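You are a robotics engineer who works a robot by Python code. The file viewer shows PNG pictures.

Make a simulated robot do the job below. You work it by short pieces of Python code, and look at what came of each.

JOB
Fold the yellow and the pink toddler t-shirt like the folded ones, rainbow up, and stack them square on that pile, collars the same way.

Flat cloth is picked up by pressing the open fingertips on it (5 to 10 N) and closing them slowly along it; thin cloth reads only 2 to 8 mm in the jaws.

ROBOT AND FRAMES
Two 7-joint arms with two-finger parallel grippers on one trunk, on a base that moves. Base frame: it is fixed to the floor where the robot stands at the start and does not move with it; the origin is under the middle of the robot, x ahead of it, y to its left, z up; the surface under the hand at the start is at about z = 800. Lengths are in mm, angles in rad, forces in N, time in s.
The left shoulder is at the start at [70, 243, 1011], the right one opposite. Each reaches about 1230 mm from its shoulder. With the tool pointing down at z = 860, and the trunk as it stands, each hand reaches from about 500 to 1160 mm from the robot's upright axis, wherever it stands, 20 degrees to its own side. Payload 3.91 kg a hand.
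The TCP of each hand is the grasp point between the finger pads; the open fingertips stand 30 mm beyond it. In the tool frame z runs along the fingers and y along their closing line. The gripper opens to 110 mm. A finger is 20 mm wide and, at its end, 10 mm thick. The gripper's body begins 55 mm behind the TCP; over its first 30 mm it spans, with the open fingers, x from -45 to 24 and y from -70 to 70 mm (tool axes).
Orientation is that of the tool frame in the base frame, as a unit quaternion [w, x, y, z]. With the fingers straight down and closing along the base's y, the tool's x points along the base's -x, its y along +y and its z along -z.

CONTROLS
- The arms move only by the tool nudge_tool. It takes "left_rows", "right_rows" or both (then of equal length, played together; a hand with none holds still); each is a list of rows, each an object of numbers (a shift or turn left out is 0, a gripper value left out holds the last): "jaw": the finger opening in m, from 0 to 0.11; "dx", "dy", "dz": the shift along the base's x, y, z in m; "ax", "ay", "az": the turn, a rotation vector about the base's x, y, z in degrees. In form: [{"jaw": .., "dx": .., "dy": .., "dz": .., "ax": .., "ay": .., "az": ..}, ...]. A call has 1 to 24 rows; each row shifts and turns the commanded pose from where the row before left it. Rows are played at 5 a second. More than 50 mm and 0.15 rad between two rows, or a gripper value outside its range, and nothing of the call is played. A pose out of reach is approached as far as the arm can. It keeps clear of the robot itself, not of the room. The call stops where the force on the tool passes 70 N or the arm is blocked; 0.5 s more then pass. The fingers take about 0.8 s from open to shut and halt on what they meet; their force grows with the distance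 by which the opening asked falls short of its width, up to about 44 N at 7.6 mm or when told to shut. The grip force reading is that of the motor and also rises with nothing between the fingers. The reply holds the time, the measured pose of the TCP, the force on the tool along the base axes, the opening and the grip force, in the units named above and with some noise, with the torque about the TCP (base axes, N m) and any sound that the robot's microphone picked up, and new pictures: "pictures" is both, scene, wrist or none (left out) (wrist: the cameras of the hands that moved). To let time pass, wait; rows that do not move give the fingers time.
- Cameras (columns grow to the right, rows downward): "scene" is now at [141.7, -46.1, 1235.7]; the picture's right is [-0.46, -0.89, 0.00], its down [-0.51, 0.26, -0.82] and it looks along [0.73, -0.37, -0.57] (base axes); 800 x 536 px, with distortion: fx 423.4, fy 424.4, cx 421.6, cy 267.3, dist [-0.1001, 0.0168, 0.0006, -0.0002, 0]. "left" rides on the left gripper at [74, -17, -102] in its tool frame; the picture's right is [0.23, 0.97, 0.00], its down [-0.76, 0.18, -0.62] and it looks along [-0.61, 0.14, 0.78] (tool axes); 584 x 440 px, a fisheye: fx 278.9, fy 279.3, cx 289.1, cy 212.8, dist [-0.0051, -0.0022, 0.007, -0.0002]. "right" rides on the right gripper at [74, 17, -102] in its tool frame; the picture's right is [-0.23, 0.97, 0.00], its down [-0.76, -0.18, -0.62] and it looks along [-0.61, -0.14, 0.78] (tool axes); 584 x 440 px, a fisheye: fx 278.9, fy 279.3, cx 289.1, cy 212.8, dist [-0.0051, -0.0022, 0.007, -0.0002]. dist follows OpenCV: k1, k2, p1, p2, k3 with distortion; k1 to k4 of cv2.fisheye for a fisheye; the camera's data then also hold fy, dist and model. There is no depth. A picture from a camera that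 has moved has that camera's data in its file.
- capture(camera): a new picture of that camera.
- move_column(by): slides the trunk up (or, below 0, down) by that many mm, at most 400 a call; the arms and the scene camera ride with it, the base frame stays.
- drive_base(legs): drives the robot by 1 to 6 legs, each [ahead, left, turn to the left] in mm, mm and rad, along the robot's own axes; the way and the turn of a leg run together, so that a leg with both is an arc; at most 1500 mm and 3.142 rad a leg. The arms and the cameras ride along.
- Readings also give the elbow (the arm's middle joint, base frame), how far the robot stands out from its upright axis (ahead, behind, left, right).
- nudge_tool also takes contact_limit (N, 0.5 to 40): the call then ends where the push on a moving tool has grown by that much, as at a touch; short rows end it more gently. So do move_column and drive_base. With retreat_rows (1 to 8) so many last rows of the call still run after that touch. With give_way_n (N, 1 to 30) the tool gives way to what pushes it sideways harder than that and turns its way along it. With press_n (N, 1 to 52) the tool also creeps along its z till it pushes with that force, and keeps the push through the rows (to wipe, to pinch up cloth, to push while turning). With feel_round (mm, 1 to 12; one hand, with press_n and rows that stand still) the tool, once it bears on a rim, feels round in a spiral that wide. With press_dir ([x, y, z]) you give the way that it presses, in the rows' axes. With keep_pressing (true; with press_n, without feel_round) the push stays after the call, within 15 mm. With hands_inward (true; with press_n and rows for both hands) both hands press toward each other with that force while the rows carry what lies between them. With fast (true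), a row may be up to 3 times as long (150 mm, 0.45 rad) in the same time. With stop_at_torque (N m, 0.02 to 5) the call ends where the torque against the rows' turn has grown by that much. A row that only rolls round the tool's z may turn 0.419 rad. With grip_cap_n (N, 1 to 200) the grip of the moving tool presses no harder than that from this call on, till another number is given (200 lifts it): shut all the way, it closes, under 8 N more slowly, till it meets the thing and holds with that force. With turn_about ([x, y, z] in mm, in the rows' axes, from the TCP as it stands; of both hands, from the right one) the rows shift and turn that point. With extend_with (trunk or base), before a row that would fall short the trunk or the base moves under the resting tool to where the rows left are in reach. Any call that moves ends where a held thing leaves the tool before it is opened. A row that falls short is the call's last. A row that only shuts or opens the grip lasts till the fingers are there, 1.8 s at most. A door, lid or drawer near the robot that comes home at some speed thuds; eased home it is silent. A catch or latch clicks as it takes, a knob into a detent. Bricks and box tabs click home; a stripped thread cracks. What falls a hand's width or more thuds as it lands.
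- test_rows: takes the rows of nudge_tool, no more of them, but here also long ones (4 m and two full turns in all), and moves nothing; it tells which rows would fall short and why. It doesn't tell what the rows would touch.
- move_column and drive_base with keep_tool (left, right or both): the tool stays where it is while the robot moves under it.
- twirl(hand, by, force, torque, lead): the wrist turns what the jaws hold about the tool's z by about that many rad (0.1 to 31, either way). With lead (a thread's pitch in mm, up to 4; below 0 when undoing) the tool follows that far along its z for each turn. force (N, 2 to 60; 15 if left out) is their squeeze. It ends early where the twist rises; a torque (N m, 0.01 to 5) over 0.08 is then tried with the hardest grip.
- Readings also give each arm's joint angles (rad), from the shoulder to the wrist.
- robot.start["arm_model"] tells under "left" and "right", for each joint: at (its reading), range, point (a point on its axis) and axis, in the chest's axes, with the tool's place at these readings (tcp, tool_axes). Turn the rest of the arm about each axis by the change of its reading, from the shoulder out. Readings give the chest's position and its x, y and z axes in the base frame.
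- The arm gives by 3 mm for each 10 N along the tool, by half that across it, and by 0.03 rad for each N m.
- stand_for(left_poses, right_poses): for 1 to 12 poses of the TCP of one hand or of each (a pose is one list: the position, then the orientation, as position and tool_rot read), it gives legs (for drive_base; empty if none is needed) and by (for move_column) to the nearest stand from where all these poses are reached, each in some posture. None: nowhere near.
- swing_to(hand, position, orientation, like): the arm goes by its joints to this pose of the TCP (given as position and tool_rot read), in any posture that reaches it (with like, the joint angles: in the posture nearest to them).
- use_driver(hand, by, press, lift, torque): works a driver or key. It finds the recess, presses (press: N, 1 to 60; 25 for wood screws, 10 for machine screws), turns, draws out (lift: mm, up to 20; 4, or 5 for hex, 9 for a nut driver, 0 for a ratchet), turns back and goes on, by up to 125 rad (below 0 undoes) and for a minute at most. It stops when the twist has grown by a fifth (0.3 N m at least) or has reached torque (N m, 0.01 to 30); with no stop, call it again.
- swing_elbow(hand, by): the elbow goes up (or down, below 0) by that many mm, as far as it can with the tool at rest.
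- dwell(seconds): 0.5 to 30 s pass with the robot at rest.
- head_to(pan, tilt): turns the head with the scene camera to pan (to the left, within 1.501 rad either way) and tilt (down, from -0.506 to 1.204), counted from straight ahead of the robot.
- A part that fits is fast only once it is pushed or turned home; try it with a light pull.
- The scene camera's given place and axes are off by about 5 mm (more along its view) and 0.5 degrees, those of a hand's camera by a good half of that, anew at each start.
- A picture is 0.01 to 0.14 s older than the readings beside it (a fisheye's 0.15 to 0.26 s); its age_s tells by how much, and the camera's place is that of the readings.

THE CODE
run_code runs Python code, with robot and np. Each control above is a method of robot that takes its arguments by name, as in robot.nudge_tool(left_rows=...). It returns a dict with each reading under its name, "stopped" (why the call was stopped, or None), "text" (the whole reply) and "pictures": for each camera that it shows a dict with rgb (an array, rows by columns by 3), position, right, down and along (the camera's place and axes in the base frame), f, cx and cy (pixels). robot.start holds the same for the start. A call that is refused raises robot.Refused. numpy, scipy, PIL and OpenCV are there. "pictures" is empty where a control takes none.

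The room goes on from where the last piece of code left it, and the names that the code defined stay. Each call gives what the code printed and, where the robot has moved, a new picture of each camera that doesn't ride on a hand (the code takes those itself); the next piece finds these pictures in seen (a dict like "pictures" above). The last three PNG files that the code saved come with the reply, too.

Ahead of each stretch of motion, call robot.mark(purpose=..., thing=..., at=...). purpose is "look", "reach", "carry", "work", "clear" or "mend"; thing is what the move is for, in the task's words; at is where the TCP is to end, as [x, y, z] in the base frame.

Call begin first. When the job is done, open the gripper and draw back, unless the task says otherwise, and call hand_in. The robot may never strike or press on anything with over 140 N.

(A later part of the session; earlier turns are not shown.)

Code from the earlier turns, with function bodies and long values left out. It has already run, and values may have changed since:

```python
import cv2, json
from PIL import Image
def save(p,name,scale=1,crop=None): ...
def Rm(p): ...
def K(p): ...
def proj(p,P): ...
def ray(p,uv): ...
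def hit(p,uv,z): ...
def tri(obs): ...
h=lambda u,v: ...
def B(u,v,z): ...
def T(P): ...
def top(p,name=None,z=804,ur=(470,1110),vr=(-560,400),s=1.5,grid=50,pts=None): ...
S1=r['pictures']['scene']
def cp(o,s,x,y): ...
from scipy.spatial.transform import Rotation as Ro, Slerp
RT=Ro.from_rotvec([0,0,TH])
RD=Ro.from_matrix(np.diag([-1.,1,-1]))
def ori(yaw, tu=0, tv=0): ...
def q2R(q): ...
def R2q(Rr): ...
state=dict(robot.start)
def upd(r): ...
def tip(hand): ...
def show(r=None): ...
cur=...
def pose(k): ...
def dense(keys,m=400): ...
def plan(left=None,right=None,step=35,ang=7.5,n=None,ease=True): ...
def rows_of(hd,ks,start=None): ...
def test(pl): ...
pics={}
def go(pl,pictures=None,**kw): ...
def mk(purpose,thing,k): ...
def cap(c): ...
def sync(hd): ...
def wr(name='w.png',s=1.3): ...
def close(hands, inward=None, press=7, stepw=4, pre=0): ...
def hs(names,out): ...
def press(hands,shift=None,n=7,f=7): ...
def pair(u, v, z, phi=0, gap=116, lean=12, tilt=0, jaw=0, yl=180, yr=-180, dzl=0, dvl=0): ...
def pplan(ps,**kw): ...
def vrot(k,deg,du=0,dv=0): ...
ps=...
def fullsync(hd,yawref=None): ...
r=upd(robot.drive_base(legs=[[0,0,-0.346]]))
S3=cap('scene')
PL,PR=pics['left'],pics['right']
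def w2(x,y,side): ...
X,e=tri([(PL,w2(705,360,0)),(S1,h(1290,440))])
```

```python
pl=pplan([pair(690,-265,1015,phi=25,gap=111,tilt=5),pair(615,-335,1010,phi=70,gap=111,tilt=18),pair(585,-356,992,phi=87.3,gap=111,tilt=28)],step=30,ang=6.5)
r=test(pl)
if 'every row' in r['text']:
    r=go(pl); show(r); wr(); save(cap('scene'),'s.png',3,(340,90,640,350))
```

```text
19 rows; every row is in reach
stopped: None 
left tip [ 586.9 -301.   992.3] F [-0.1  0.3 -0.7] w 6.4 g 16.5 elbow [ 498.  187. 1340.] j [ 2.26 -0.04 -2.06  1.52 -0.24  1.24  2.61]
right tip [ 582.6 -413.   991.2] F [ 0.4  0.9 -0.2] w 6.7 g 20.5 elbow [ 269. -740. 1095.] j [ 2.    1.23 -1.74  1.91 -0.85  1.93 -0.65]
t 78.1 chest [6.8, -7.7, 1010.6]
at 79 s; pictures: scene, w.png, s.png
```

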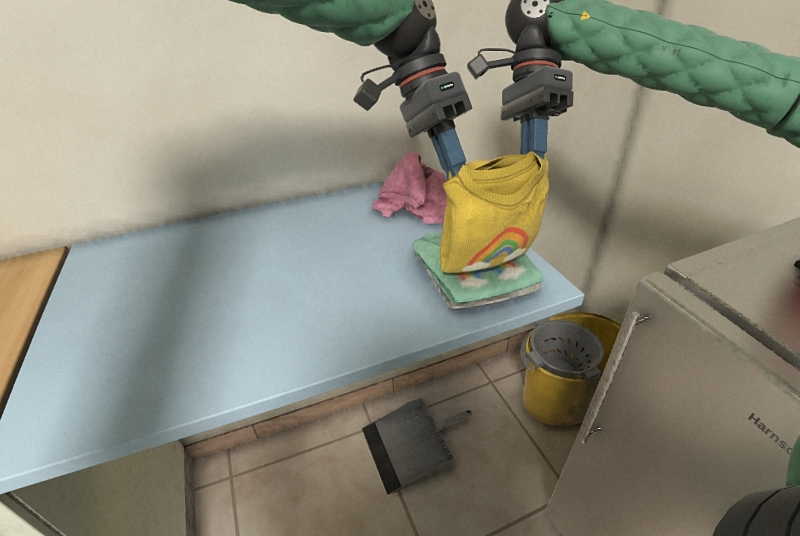

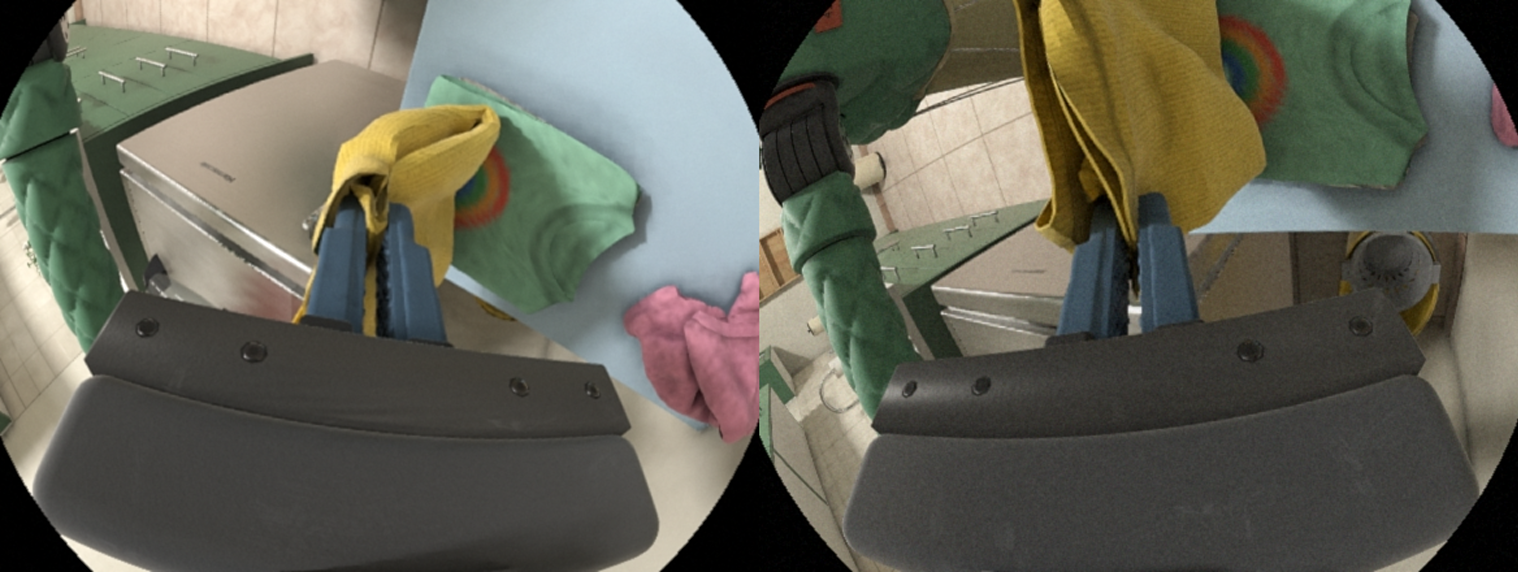

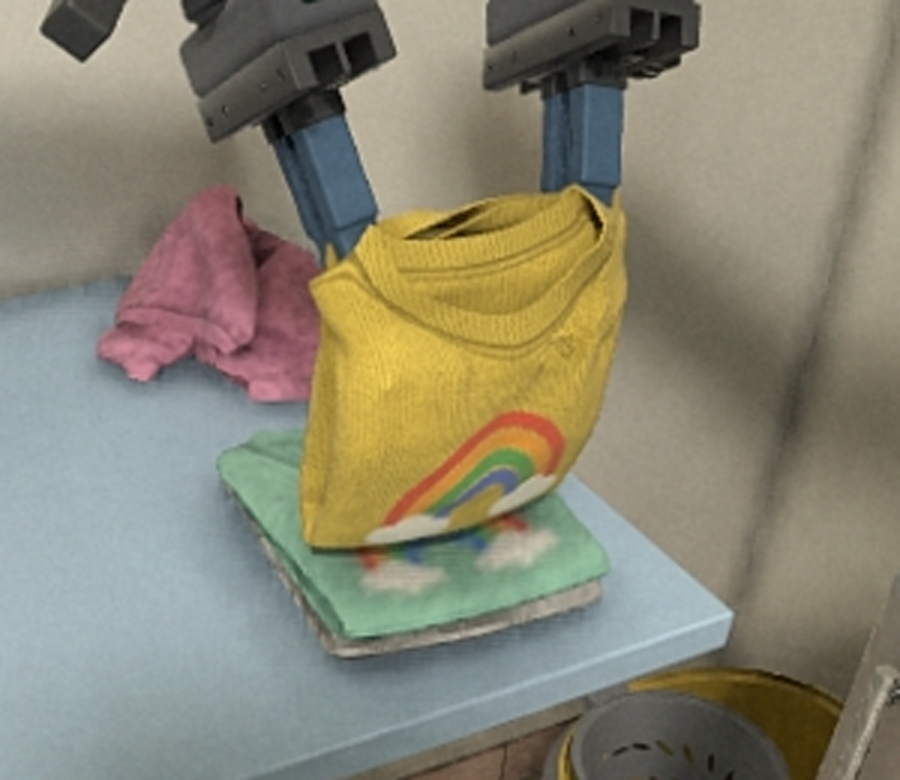

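```python
PL,PR,PS=pics['left'],pics['right'],pics['scene']
X,e=tri([(PL,w2(494,113,0)),(PS,cp((340,90),3,310,546))]); print('bottom left',T(X).round(),e)
X,e=tri([(PR,w2(1264,165,1)),(PS,cp((340,90),3,555,492))]); print('bottom right',T(X).round(),e)
X,e=tri([(PR,w2(1040,228,1)),(PS,cp((340,90),3,577,186))]); print('peak right',T(X).round(),e)
save(PL,'a.png',4,(220,40,480,260)); save(PR,'b.png',4,(180,0,440,220))
```

```text
bottom left [ 598. -282.  853.] [[0.4, -0.6], [0.5, -0.2]]
bottom right [ 603. -431.  840.] [[-1.8, 4.4], [-2.9, 0.5]]
peak right [ 574. -398. 1032.] [[0.8, -2.0], [0.6, -0.4]]
at 79 s; pictures: a.png, b.png
```

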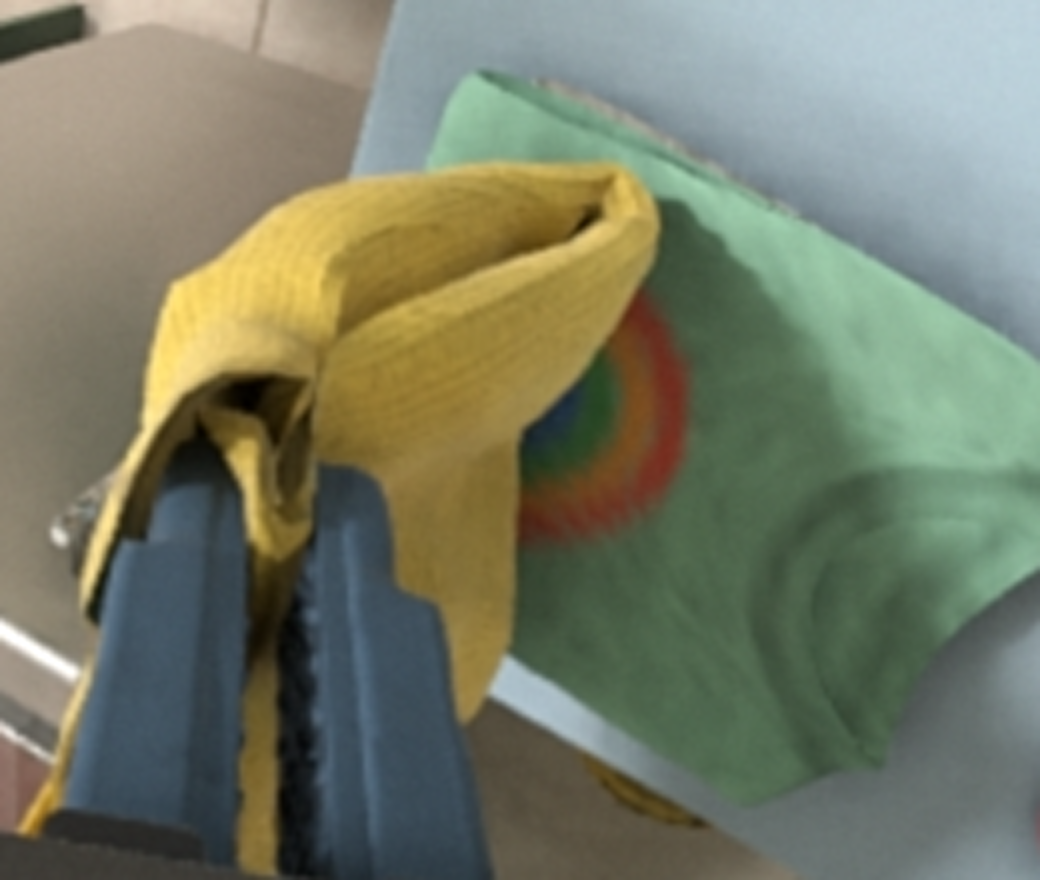

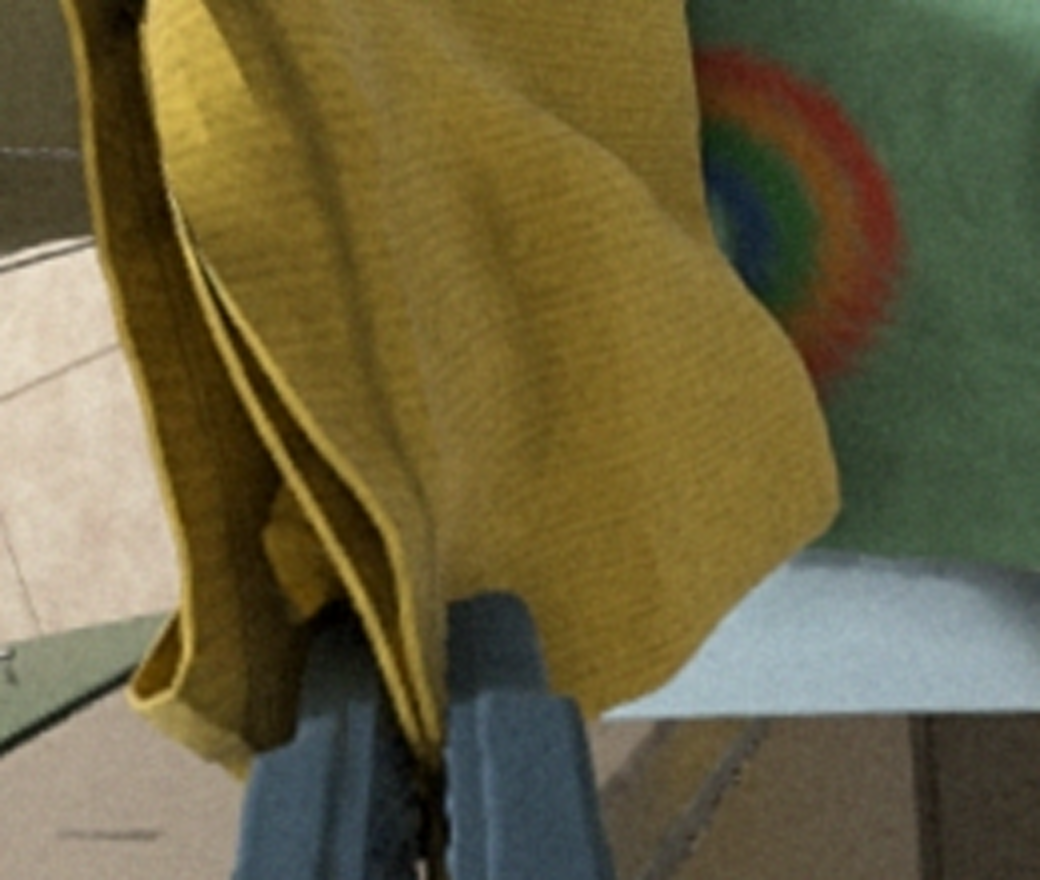

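```python
kw=dict(phi=87.3,gap=111)
r=go(pplan([pair(535,-352,992,tilt=32,**kw),pair(520,-351,976,tilt=34,**kw)],step=22)); show(r); wr('w0.png')
r=go(pplan([pair(562,-353,971,tilt=36,**kw),pair(606,-355,955,tilt=38,**kw),pair(642,-357,930,tilt=38,**kw)],step=20)); show(r); wr()
save(cap('scene'),'s.png',3,(340,90,640,350))
```

```text
stopped: None 
left tip [ 522.4 -296.9  975.2] F [-0.2  0.2 -0.5] w 6.4 g 16.3 elbow [ 501.  199. 1337.] j [ 2.25 -0.02 -2.03  1.64 -0.18  1.19  2.66]
right tip [ 518.  -408.5  975.4] F [ 0.4  0.6 -0.3] w 6.4 g 19.9 elbow [ 236. -755. 1075.] j [ 1.97  1.3  -1.72  2.03 -0.78  1.95 -0.56]
t 81.5 chest [6.4, -7.5, 1010.6]
stopped: None 
left tip [ 644.1 -303.   929.5] F [-0.3  0.2 -0.3] w 6.2 g 16.3 elbow [ 548.  167. 1257.] j [ 2.08 -0.08 -2.09  1.33 -0.21  1.38  2.56]
right tip [ 639.2 -413.8  929.7] F [0.3 1.  0.3] w 6.4 g 19.6 elbow [ 328. -713. 1084.] j [ 1.88  1.12 -1.78  1.74 -0.83  1.96 -0.71]
t 84.1 chest [7.9, -8.0, 1010.3]
at 84 s; pictures: scene, w0.png, w.png, s.png
```

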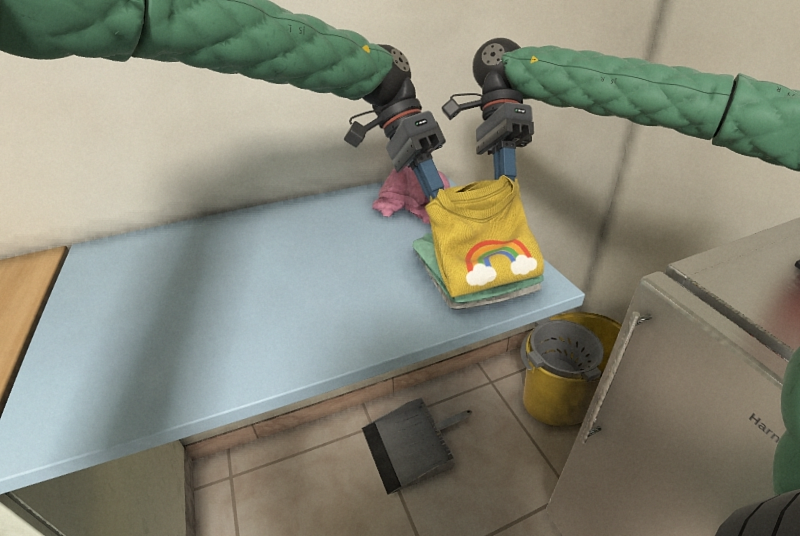

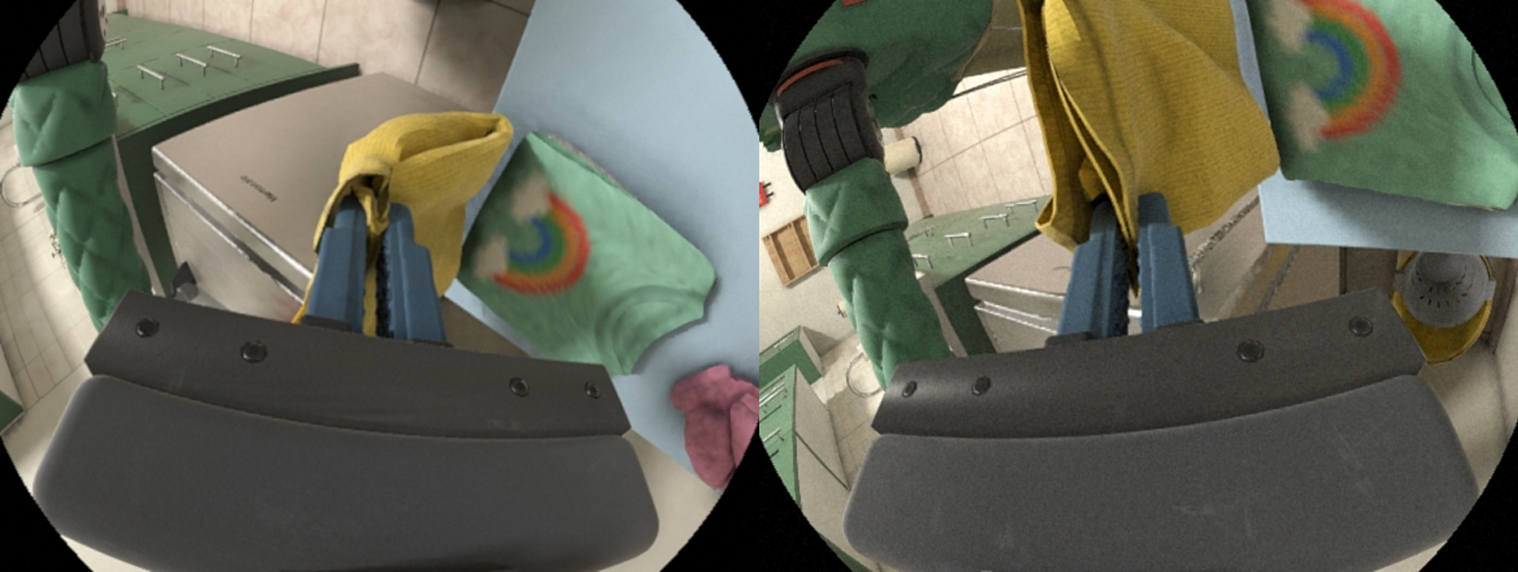

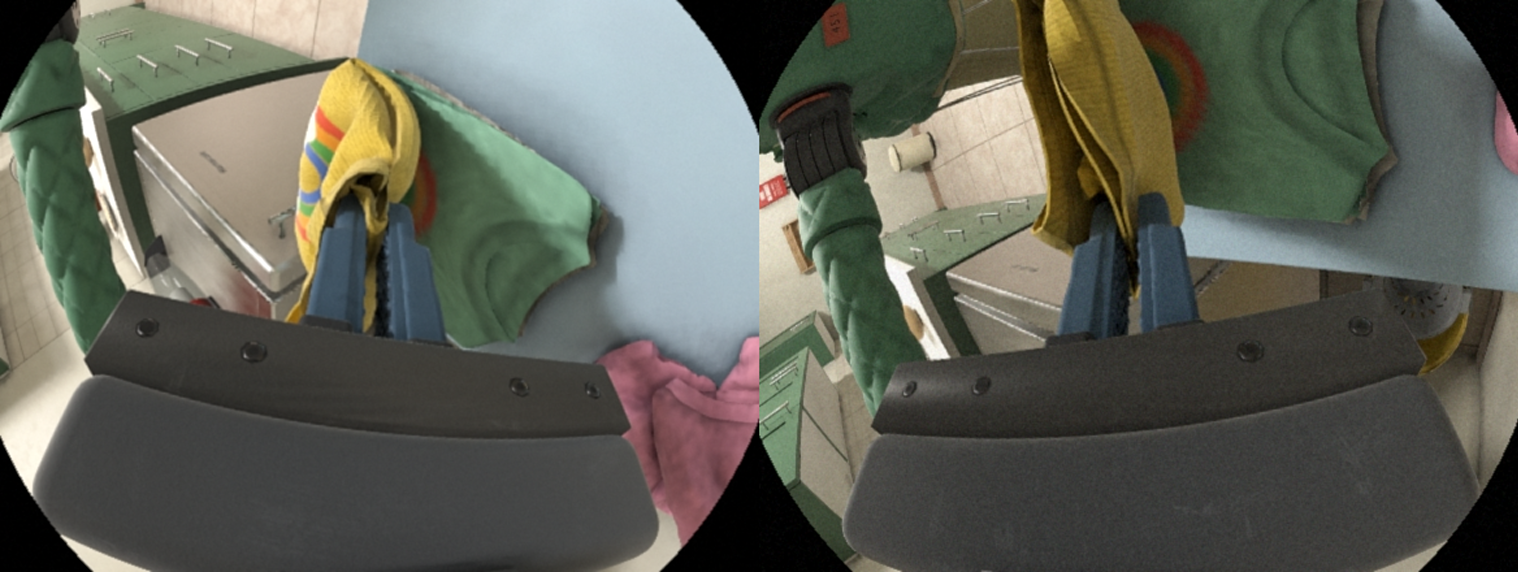

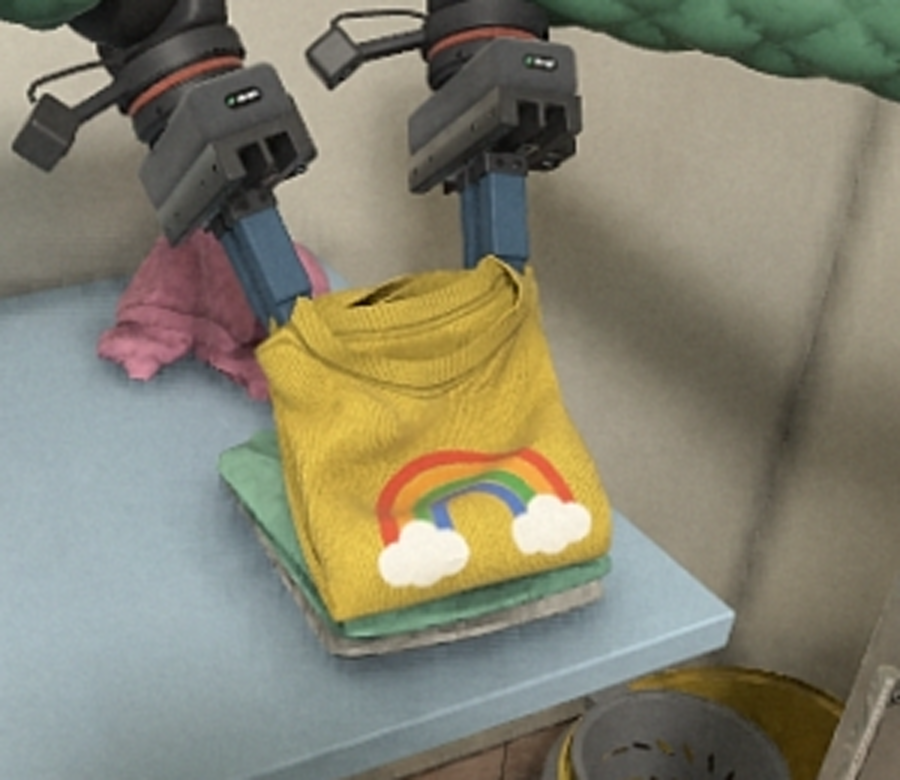

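```python
r=go(pplan([pair(667,-358.5,898,tilt=38,**kw),pair(678,-359.5,872,tilt=38,**kw),pair(682,-360,856,tilt=38,**kw)],step=18)); show(r); wr()
save(cap('scene'),'s.png',4,(370,140,600,330))
top(pics['scene'],'t.png',z=858,ur=(490,780),vr=(-500,-230),s=2.8,grid=20)
```

```text
stopped: None 
left tip [ 683.7 -305.3  856.2] F [0.3 0.1 1.5] w 6.4 g 16.1 elbow [ 570.  148. 1201.] j [ 1.97 -0.12 -2.14  1.23 -0.26  1.38  2.5 ]
right tip [ 679.7 -416.9  856.2] F [0.7 1.  0.5] w 6.7 g 19.8 elbow [ 358. -698. 1069.] j [ 1.8   1.06 -1.84  1.64 -0.9   1.89 -0.82]
t 85.9 chest [8.2, -7.9, 1011.0]
at 86 s; pictures: scene, w.png, s.png, t.png
```

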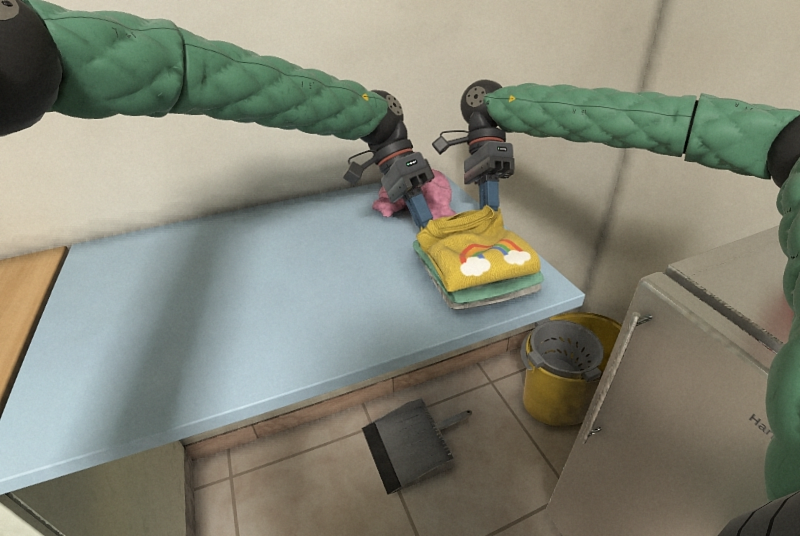

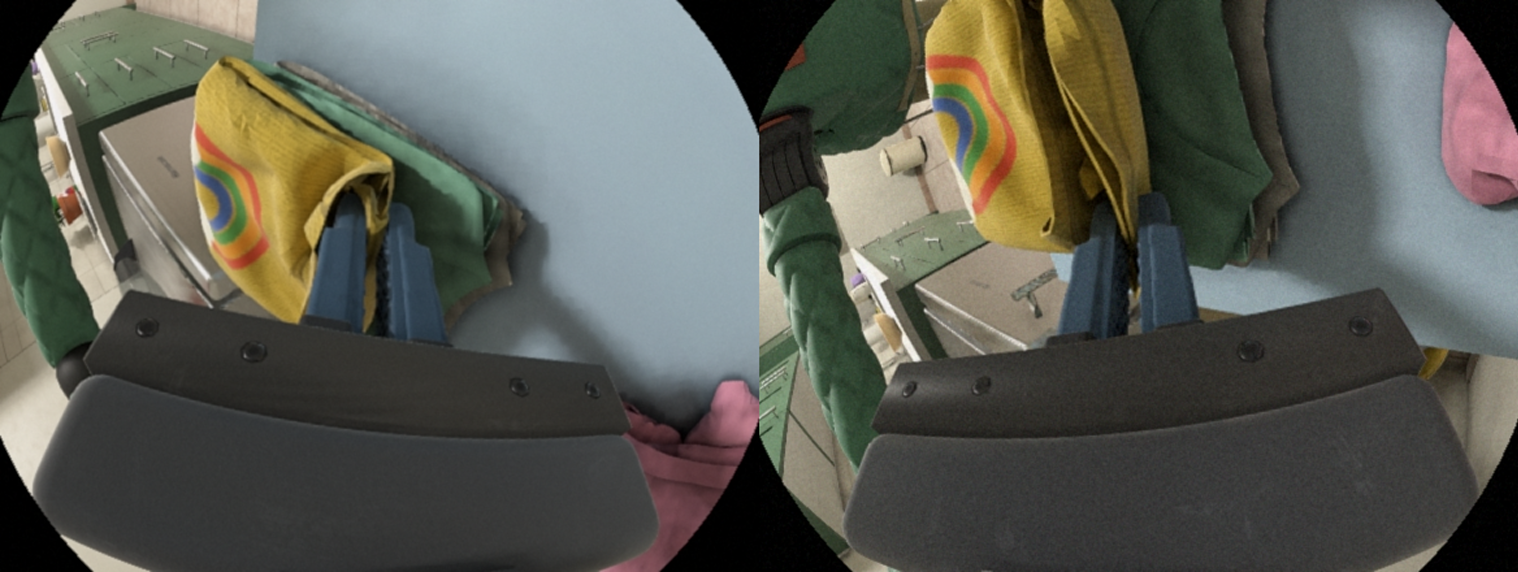

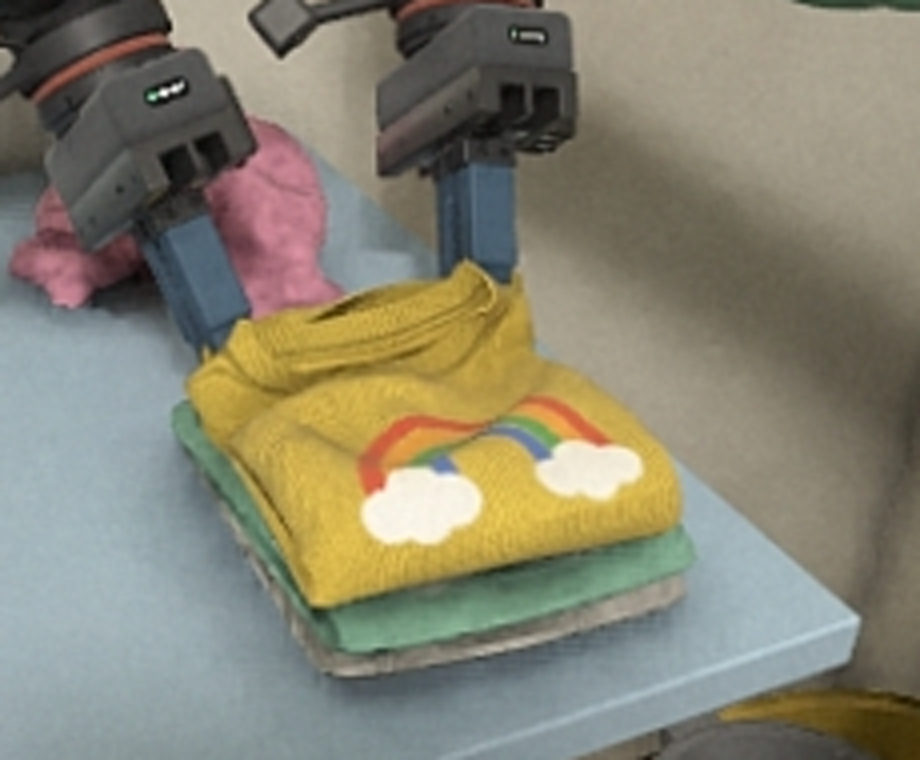

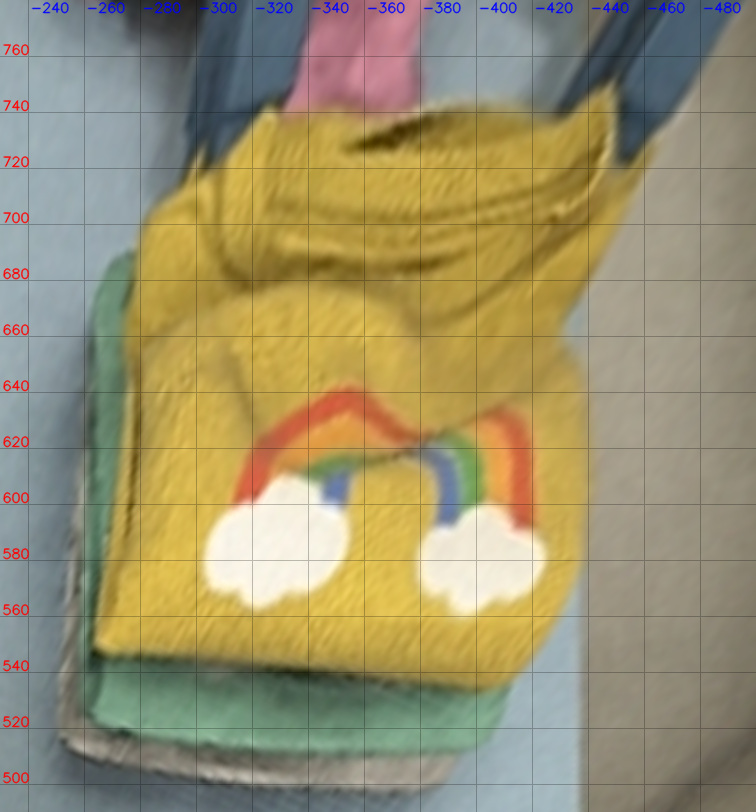

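```python
mk('clear','yellow t-shirt on the pile',pair(760,-362,930,tilt=20,**kw)[0])
ps=[pair(683,-360,857,tilt=38,jaw=14,**kw),pair(684,-360,859,tilt=38,jaw=23,**kw),pair(684,-360,859,tilt=38,jaw=23,**kw)]
r=go(dict(left=np.array([p[0] for p in ps]),right=np.array([p[1] for p in ps]))); show(r)
r=go(pplan([pair(712,-361,868,tilt=36,jaw=23,**kw),pair(745,-362,885,tilt=30,jaw=23,**kw),pair(765,-362,935,tilt=15,jaw=30,**kw)],step=16)); show(r); wr()
save(cap('scene'),'s.png',4,(370,140,600,330))
top(pics['scene'],'t.png',z=862,ur=(490,780),vr=(-500,-230),s=2.8,grid=20)
```

```text
stopped: None 
left tip [ 686.1 -306.   859. ] F [-0.1  0.7 -0.4] w 23.5 g 0.1 elbow [ 569.  145. 1201.] j [ 1.97 -0.12 -2.13  1.22 -0.26  1.4   2.49]
right tip [ 681.5 -417.   858.4] F [ 0.7  0.8 -0.1] w 22.5 g 0.1 elbow [ 359. -697. 1070.] j [ 1.8   1.06 -1.83  1.64 -0.9   1.89 -0.82]
t 86.9 chest [8.3, -8.2, 1010.8]
stopped: None 
left tip [ 766.4 -307.5  935. ] F [-0.   0.6 -0.1] w 29.2 g 0.0 elbow [ 530.  136. 1276.] j [ 2.14 -0.14 -2.18  1.17 -0.4   1.25  2.45]
right tip [ 762.  -418.9  934.7] F [ 0.4  0.4 -0.3] w 28.5 g 0.1 elbow [ 363. -689. 1101.] j [ 1.9   1.04 -1.75  1.6  -1.09  1.75 -0.9 ]
t 89.7 chest [8.2, -8.2, 1008.9]
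at 90 s; pictures: scene, w.png, s.png, t.png
```

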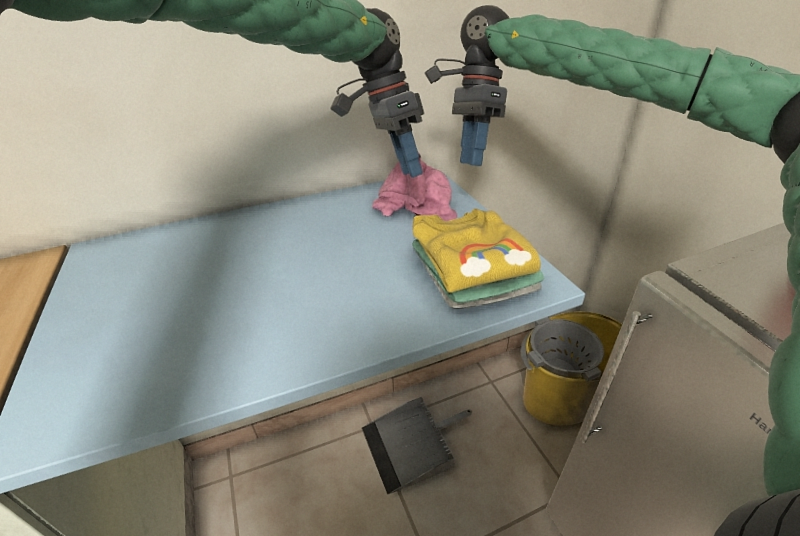

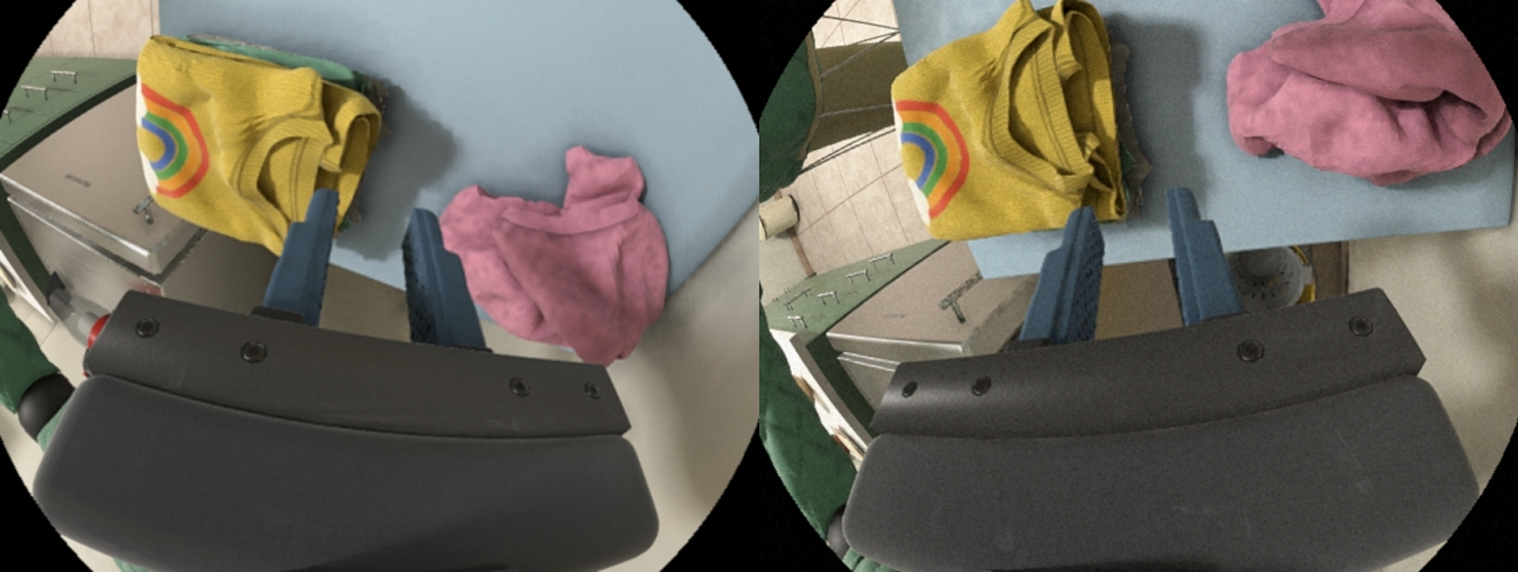

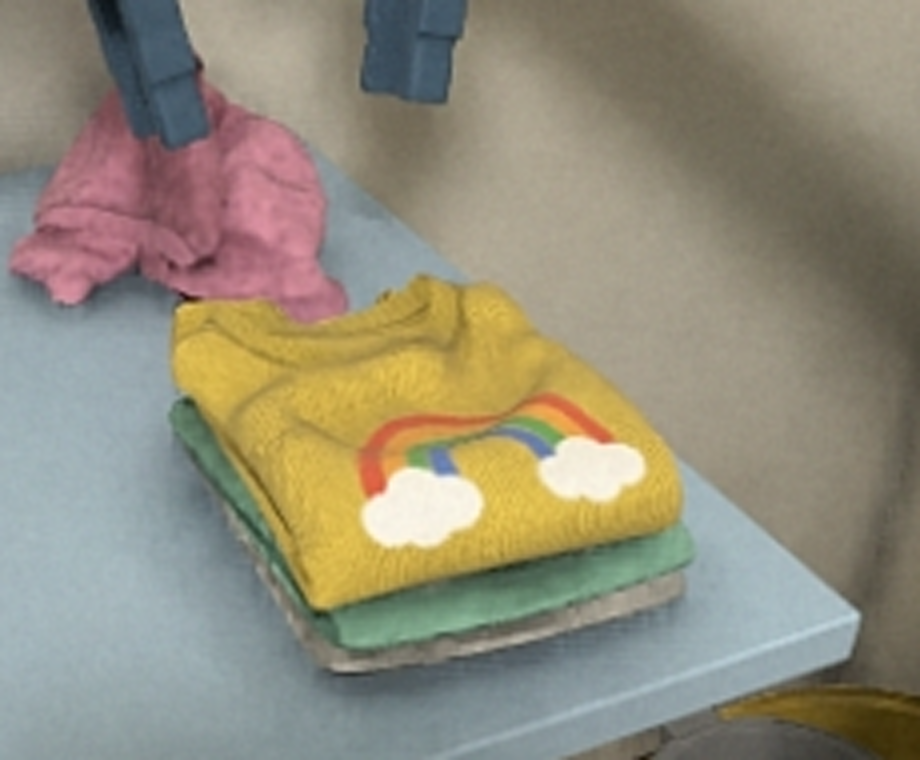

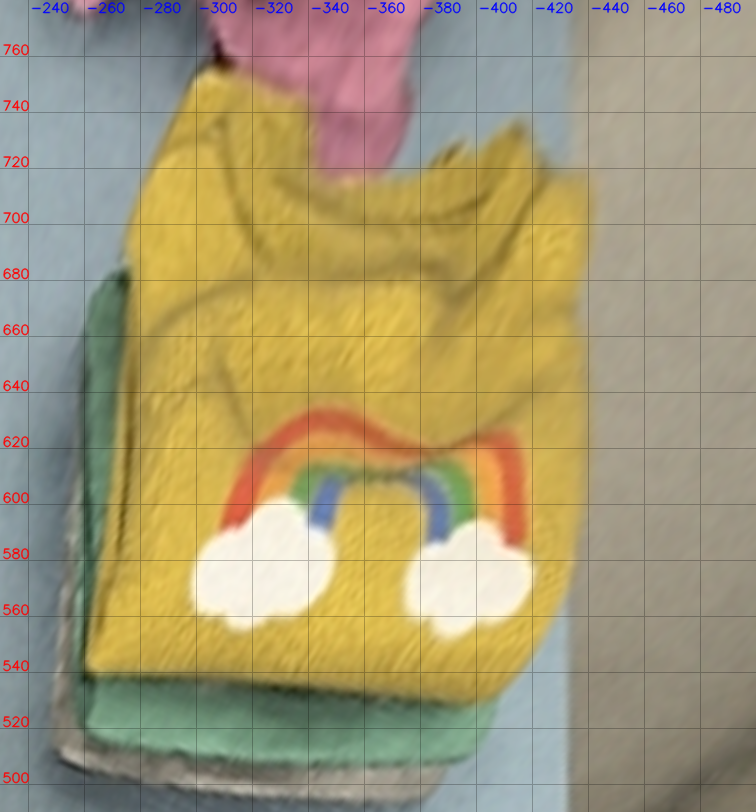

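```python
PL,PR,PS=pics['left'],pics['right'],pics['scene']
save(PL,'a.png',4,(90,0,340,220)); save(PR,'b.png',4,(80,0,330,220)); hs(['a.png','b.png'],'ab.png')
top(PL,'a.png',z=862,ur=(500,780),vr=(-490,-240),s=3,grid=20); top(PR,'b.png',z=862,ur=(500,780),vr=(-490,-240),s=3,grid=20); hs(['a.png','b.png'],'ab2.png')
Image.open('ab.png').save('x1.png'); Image.open('ab2.png').save('x2.png')
a=np.hstack([cv2.resize(PL['rgb'][90:300,320:540],None,fx=4,fy=4,interpolation=cv2.INTER_CUBIC),cv2.resize(PR['rgb'][0:210,350:584],None,fx=4,fy=4,interpolation=cv2.INTER_CUBIC)]); save(a,'x3.png')
```

```text
at 90 s; pictures: x1.png, x2.png, x3.png
```

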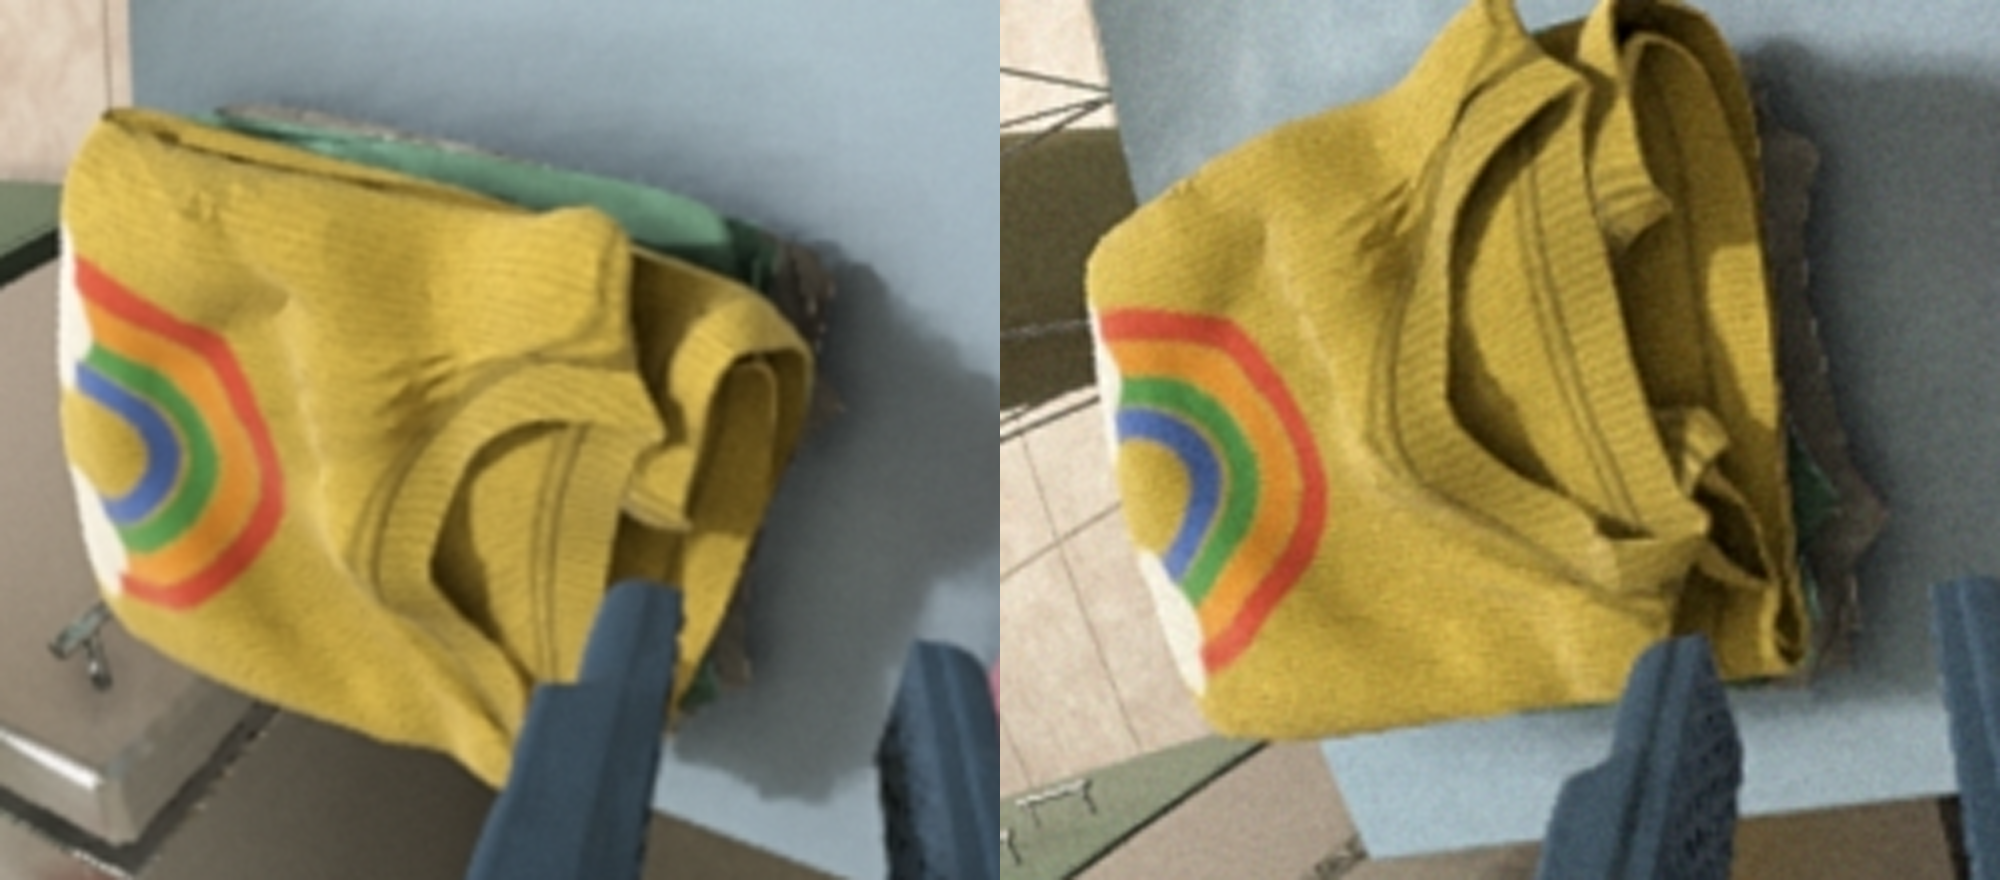

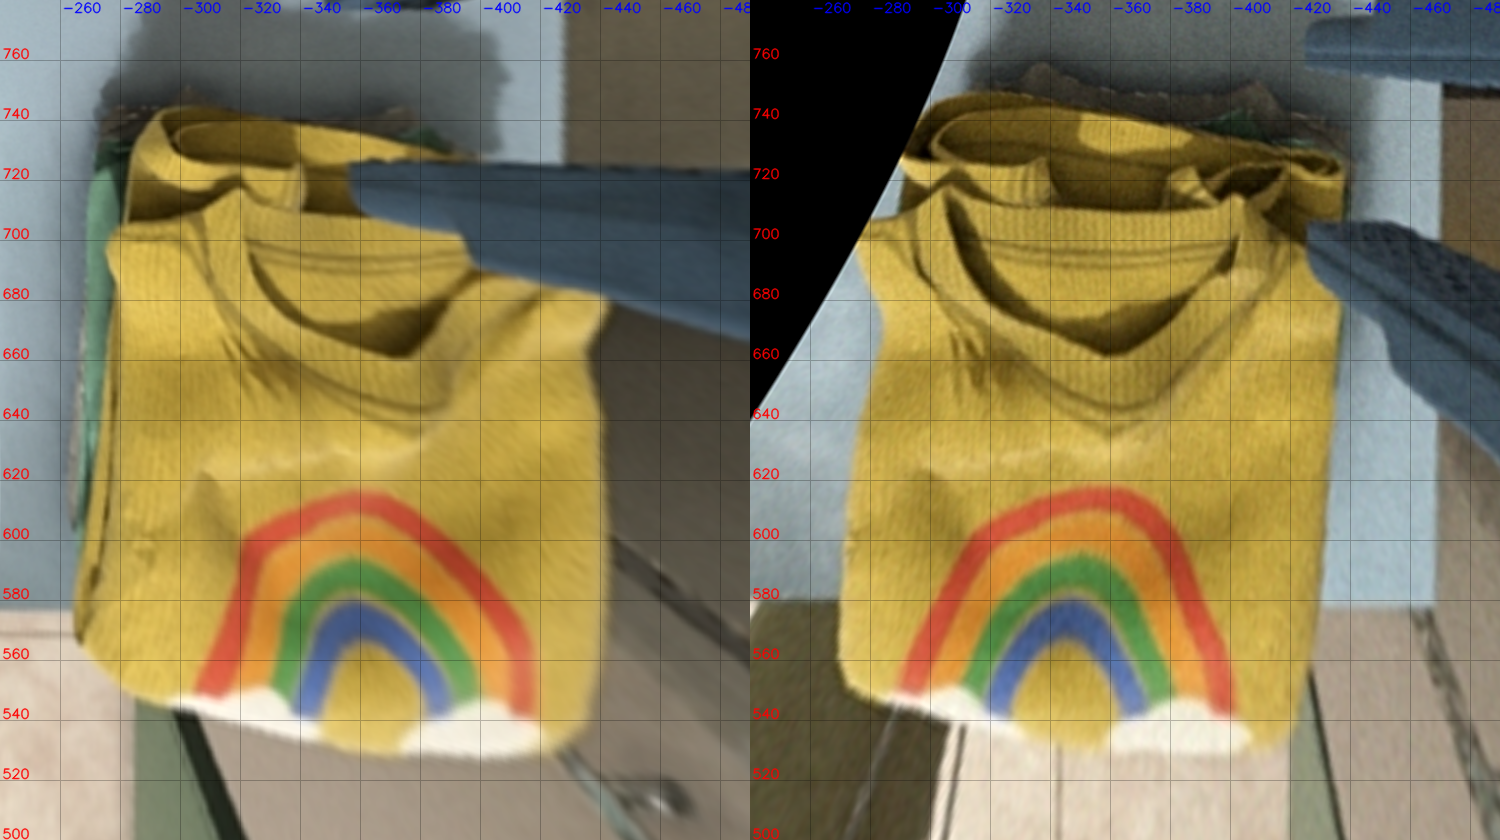

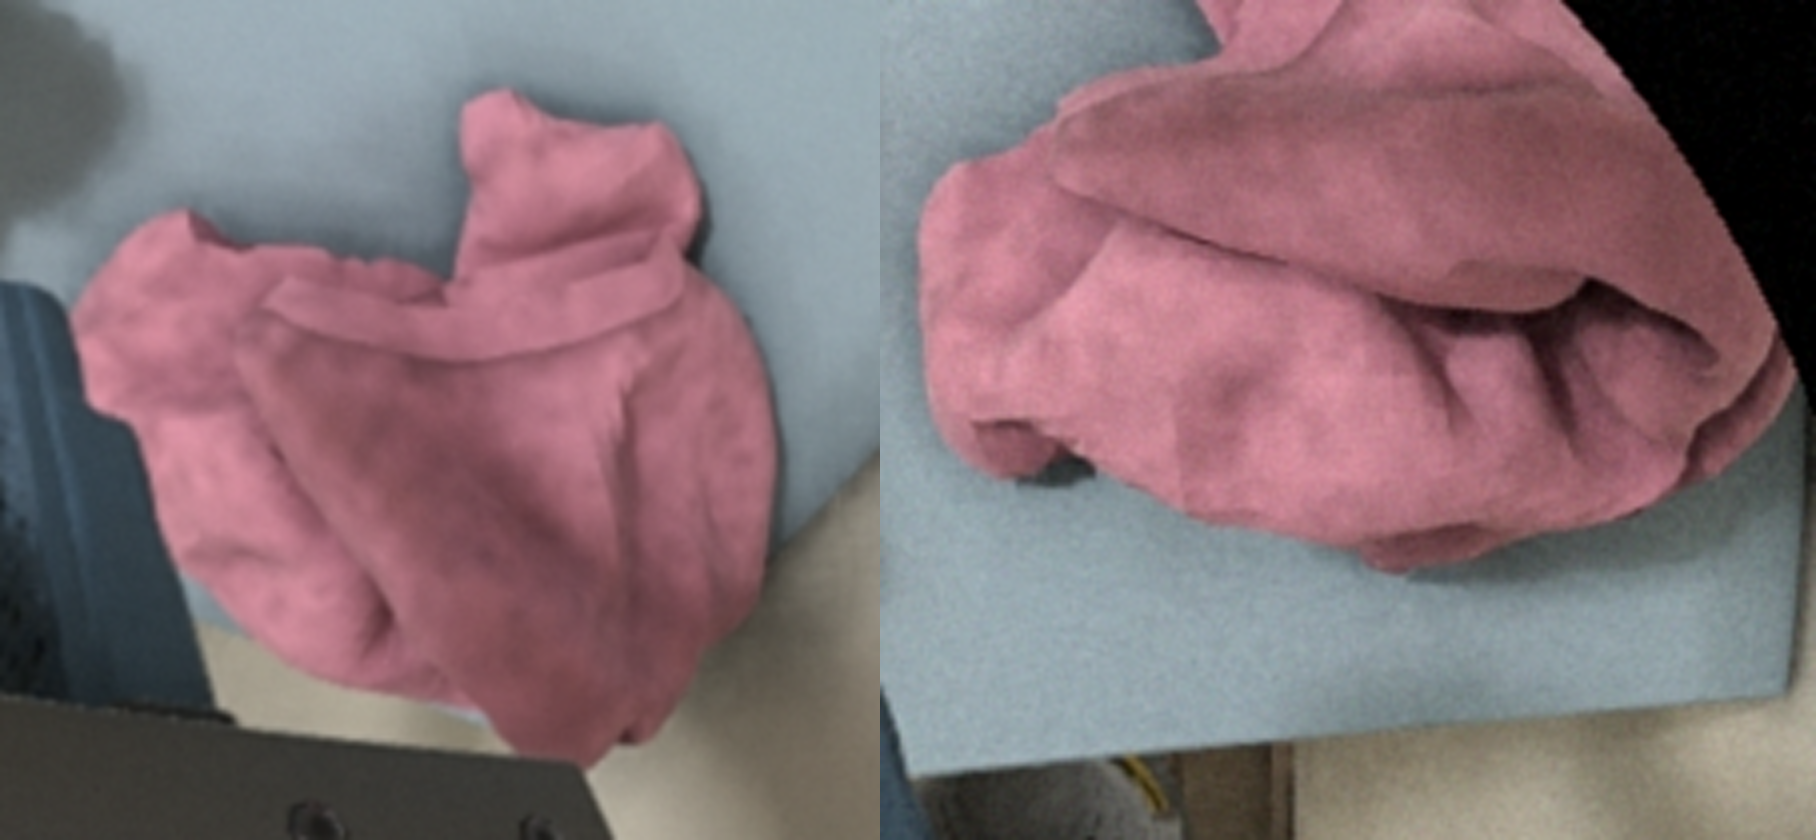

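```python
cl=lambda x,y:cp((90,0),4,x,y); cr=lambda x,y:cp((80,0),4,x-1000,y); cs=lambda x,y:cp((370,140),4,x,y)
for n,l,r_,s in [('red L end',(75,272),(1098,325),(372,492)),('red R end',(124,585),(1203,657),(602,443)),('blue L',(76,373),(1118,422),(443,475)),('blue R',(108,511),(1172,580),(546,457)),('peak L',(662,440),(1583,80),(272,302)),('shoulder L',(605,212),(1490,0),(178,312)),('red kink',(222,335),(1232,318),(410,418)),('red top',(284,490),(1326,490),None),('neck V',(432,578),(1450,402),None),('peak R',None,(1707,525),(428,275)),('hem L',(808,350),(1690,10),None),('hem R',None,(1800,660),None),('fold L',(105,112),None,(315,606))]:
    obs=[(p,f(*q)) for p,f,q in ((PL,cl,l),(PR,cr,r_),(PS,cs,s)) if q]
    if len(obs)>1: X,e=tri(obs); print(n,T(X).round(),e)
```

```text
red L end [ 572. -299.  880.] [[0.4, -0.6], [-0.2, 0.1], [0.2, -0.2]]
red R end [ 566. -395.  879.] [[0.4, -0.6], [-0.2, 0.0], [0.3, -0.4]]
blue L [ 568. -326.  882.] [[0.9, -0.4], [-0.7, 0.3], [0.1, -0.1]]
blue R [ 566. -371.  879.] [[0.4, 0.2], [-0.3, -1.2], [0.8, -0.2]]
peak L [ 720. -318.  876.] [[-2.5, 4.9], [-1.3, 11.1], [-7.2, 0.9]]
shoulder L [ 709. -279.  880.] [[0.8, 13.8], [-5.0, -5.2], [-1.9, 3.6]]
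red kink [ 611. -322.  875.] [[-1.3, 8.6], [-2.6, 6.4], [-8.2, 4.1]]
red top [ 611. -367.  856.] [[-0.3, 0.1], [0.2, -0.1]]
neck V [ 673. -361.  878.] [[1.1, -0.2], [-1.1, 0.5]]
peak R [ 718. -405.  872.] [[-0.7, 3.5], [-1.6, 0.4]]
hem L [ 741. -297.  854.] [[-0.2, 0.0], [0.2, -0.1]]
fold L [ 554. -268.  851.] [[0.1, -0.4], [0.3, -0.2]]
at 90 s; pictures: none, as the robot has not moved
```

```python
def nk(u,z,t,jaw,v=-359,hand='right'):
    p=pair(u,v,z,phi=87.3,gap=0,lean=0,tilt=t,jaw=jaw); return p[1] if hand=='right' else p[0]
for t in (55,48):
    pl=plan(right=[nk(760,900,35,26),nk(735,873,t,26),nk(689,862,t,26),nk(715,860,t,26),nk(750,885,t,26)],left=[[790,-220,960,255,-5,-8,40]]+[[800,-130,980,235,0,0,40]]*4)
    test(pl)
```

```text
11 rows; every row is in reach
11 rows; every row is in reach
at 90 s; pictures: scene
```

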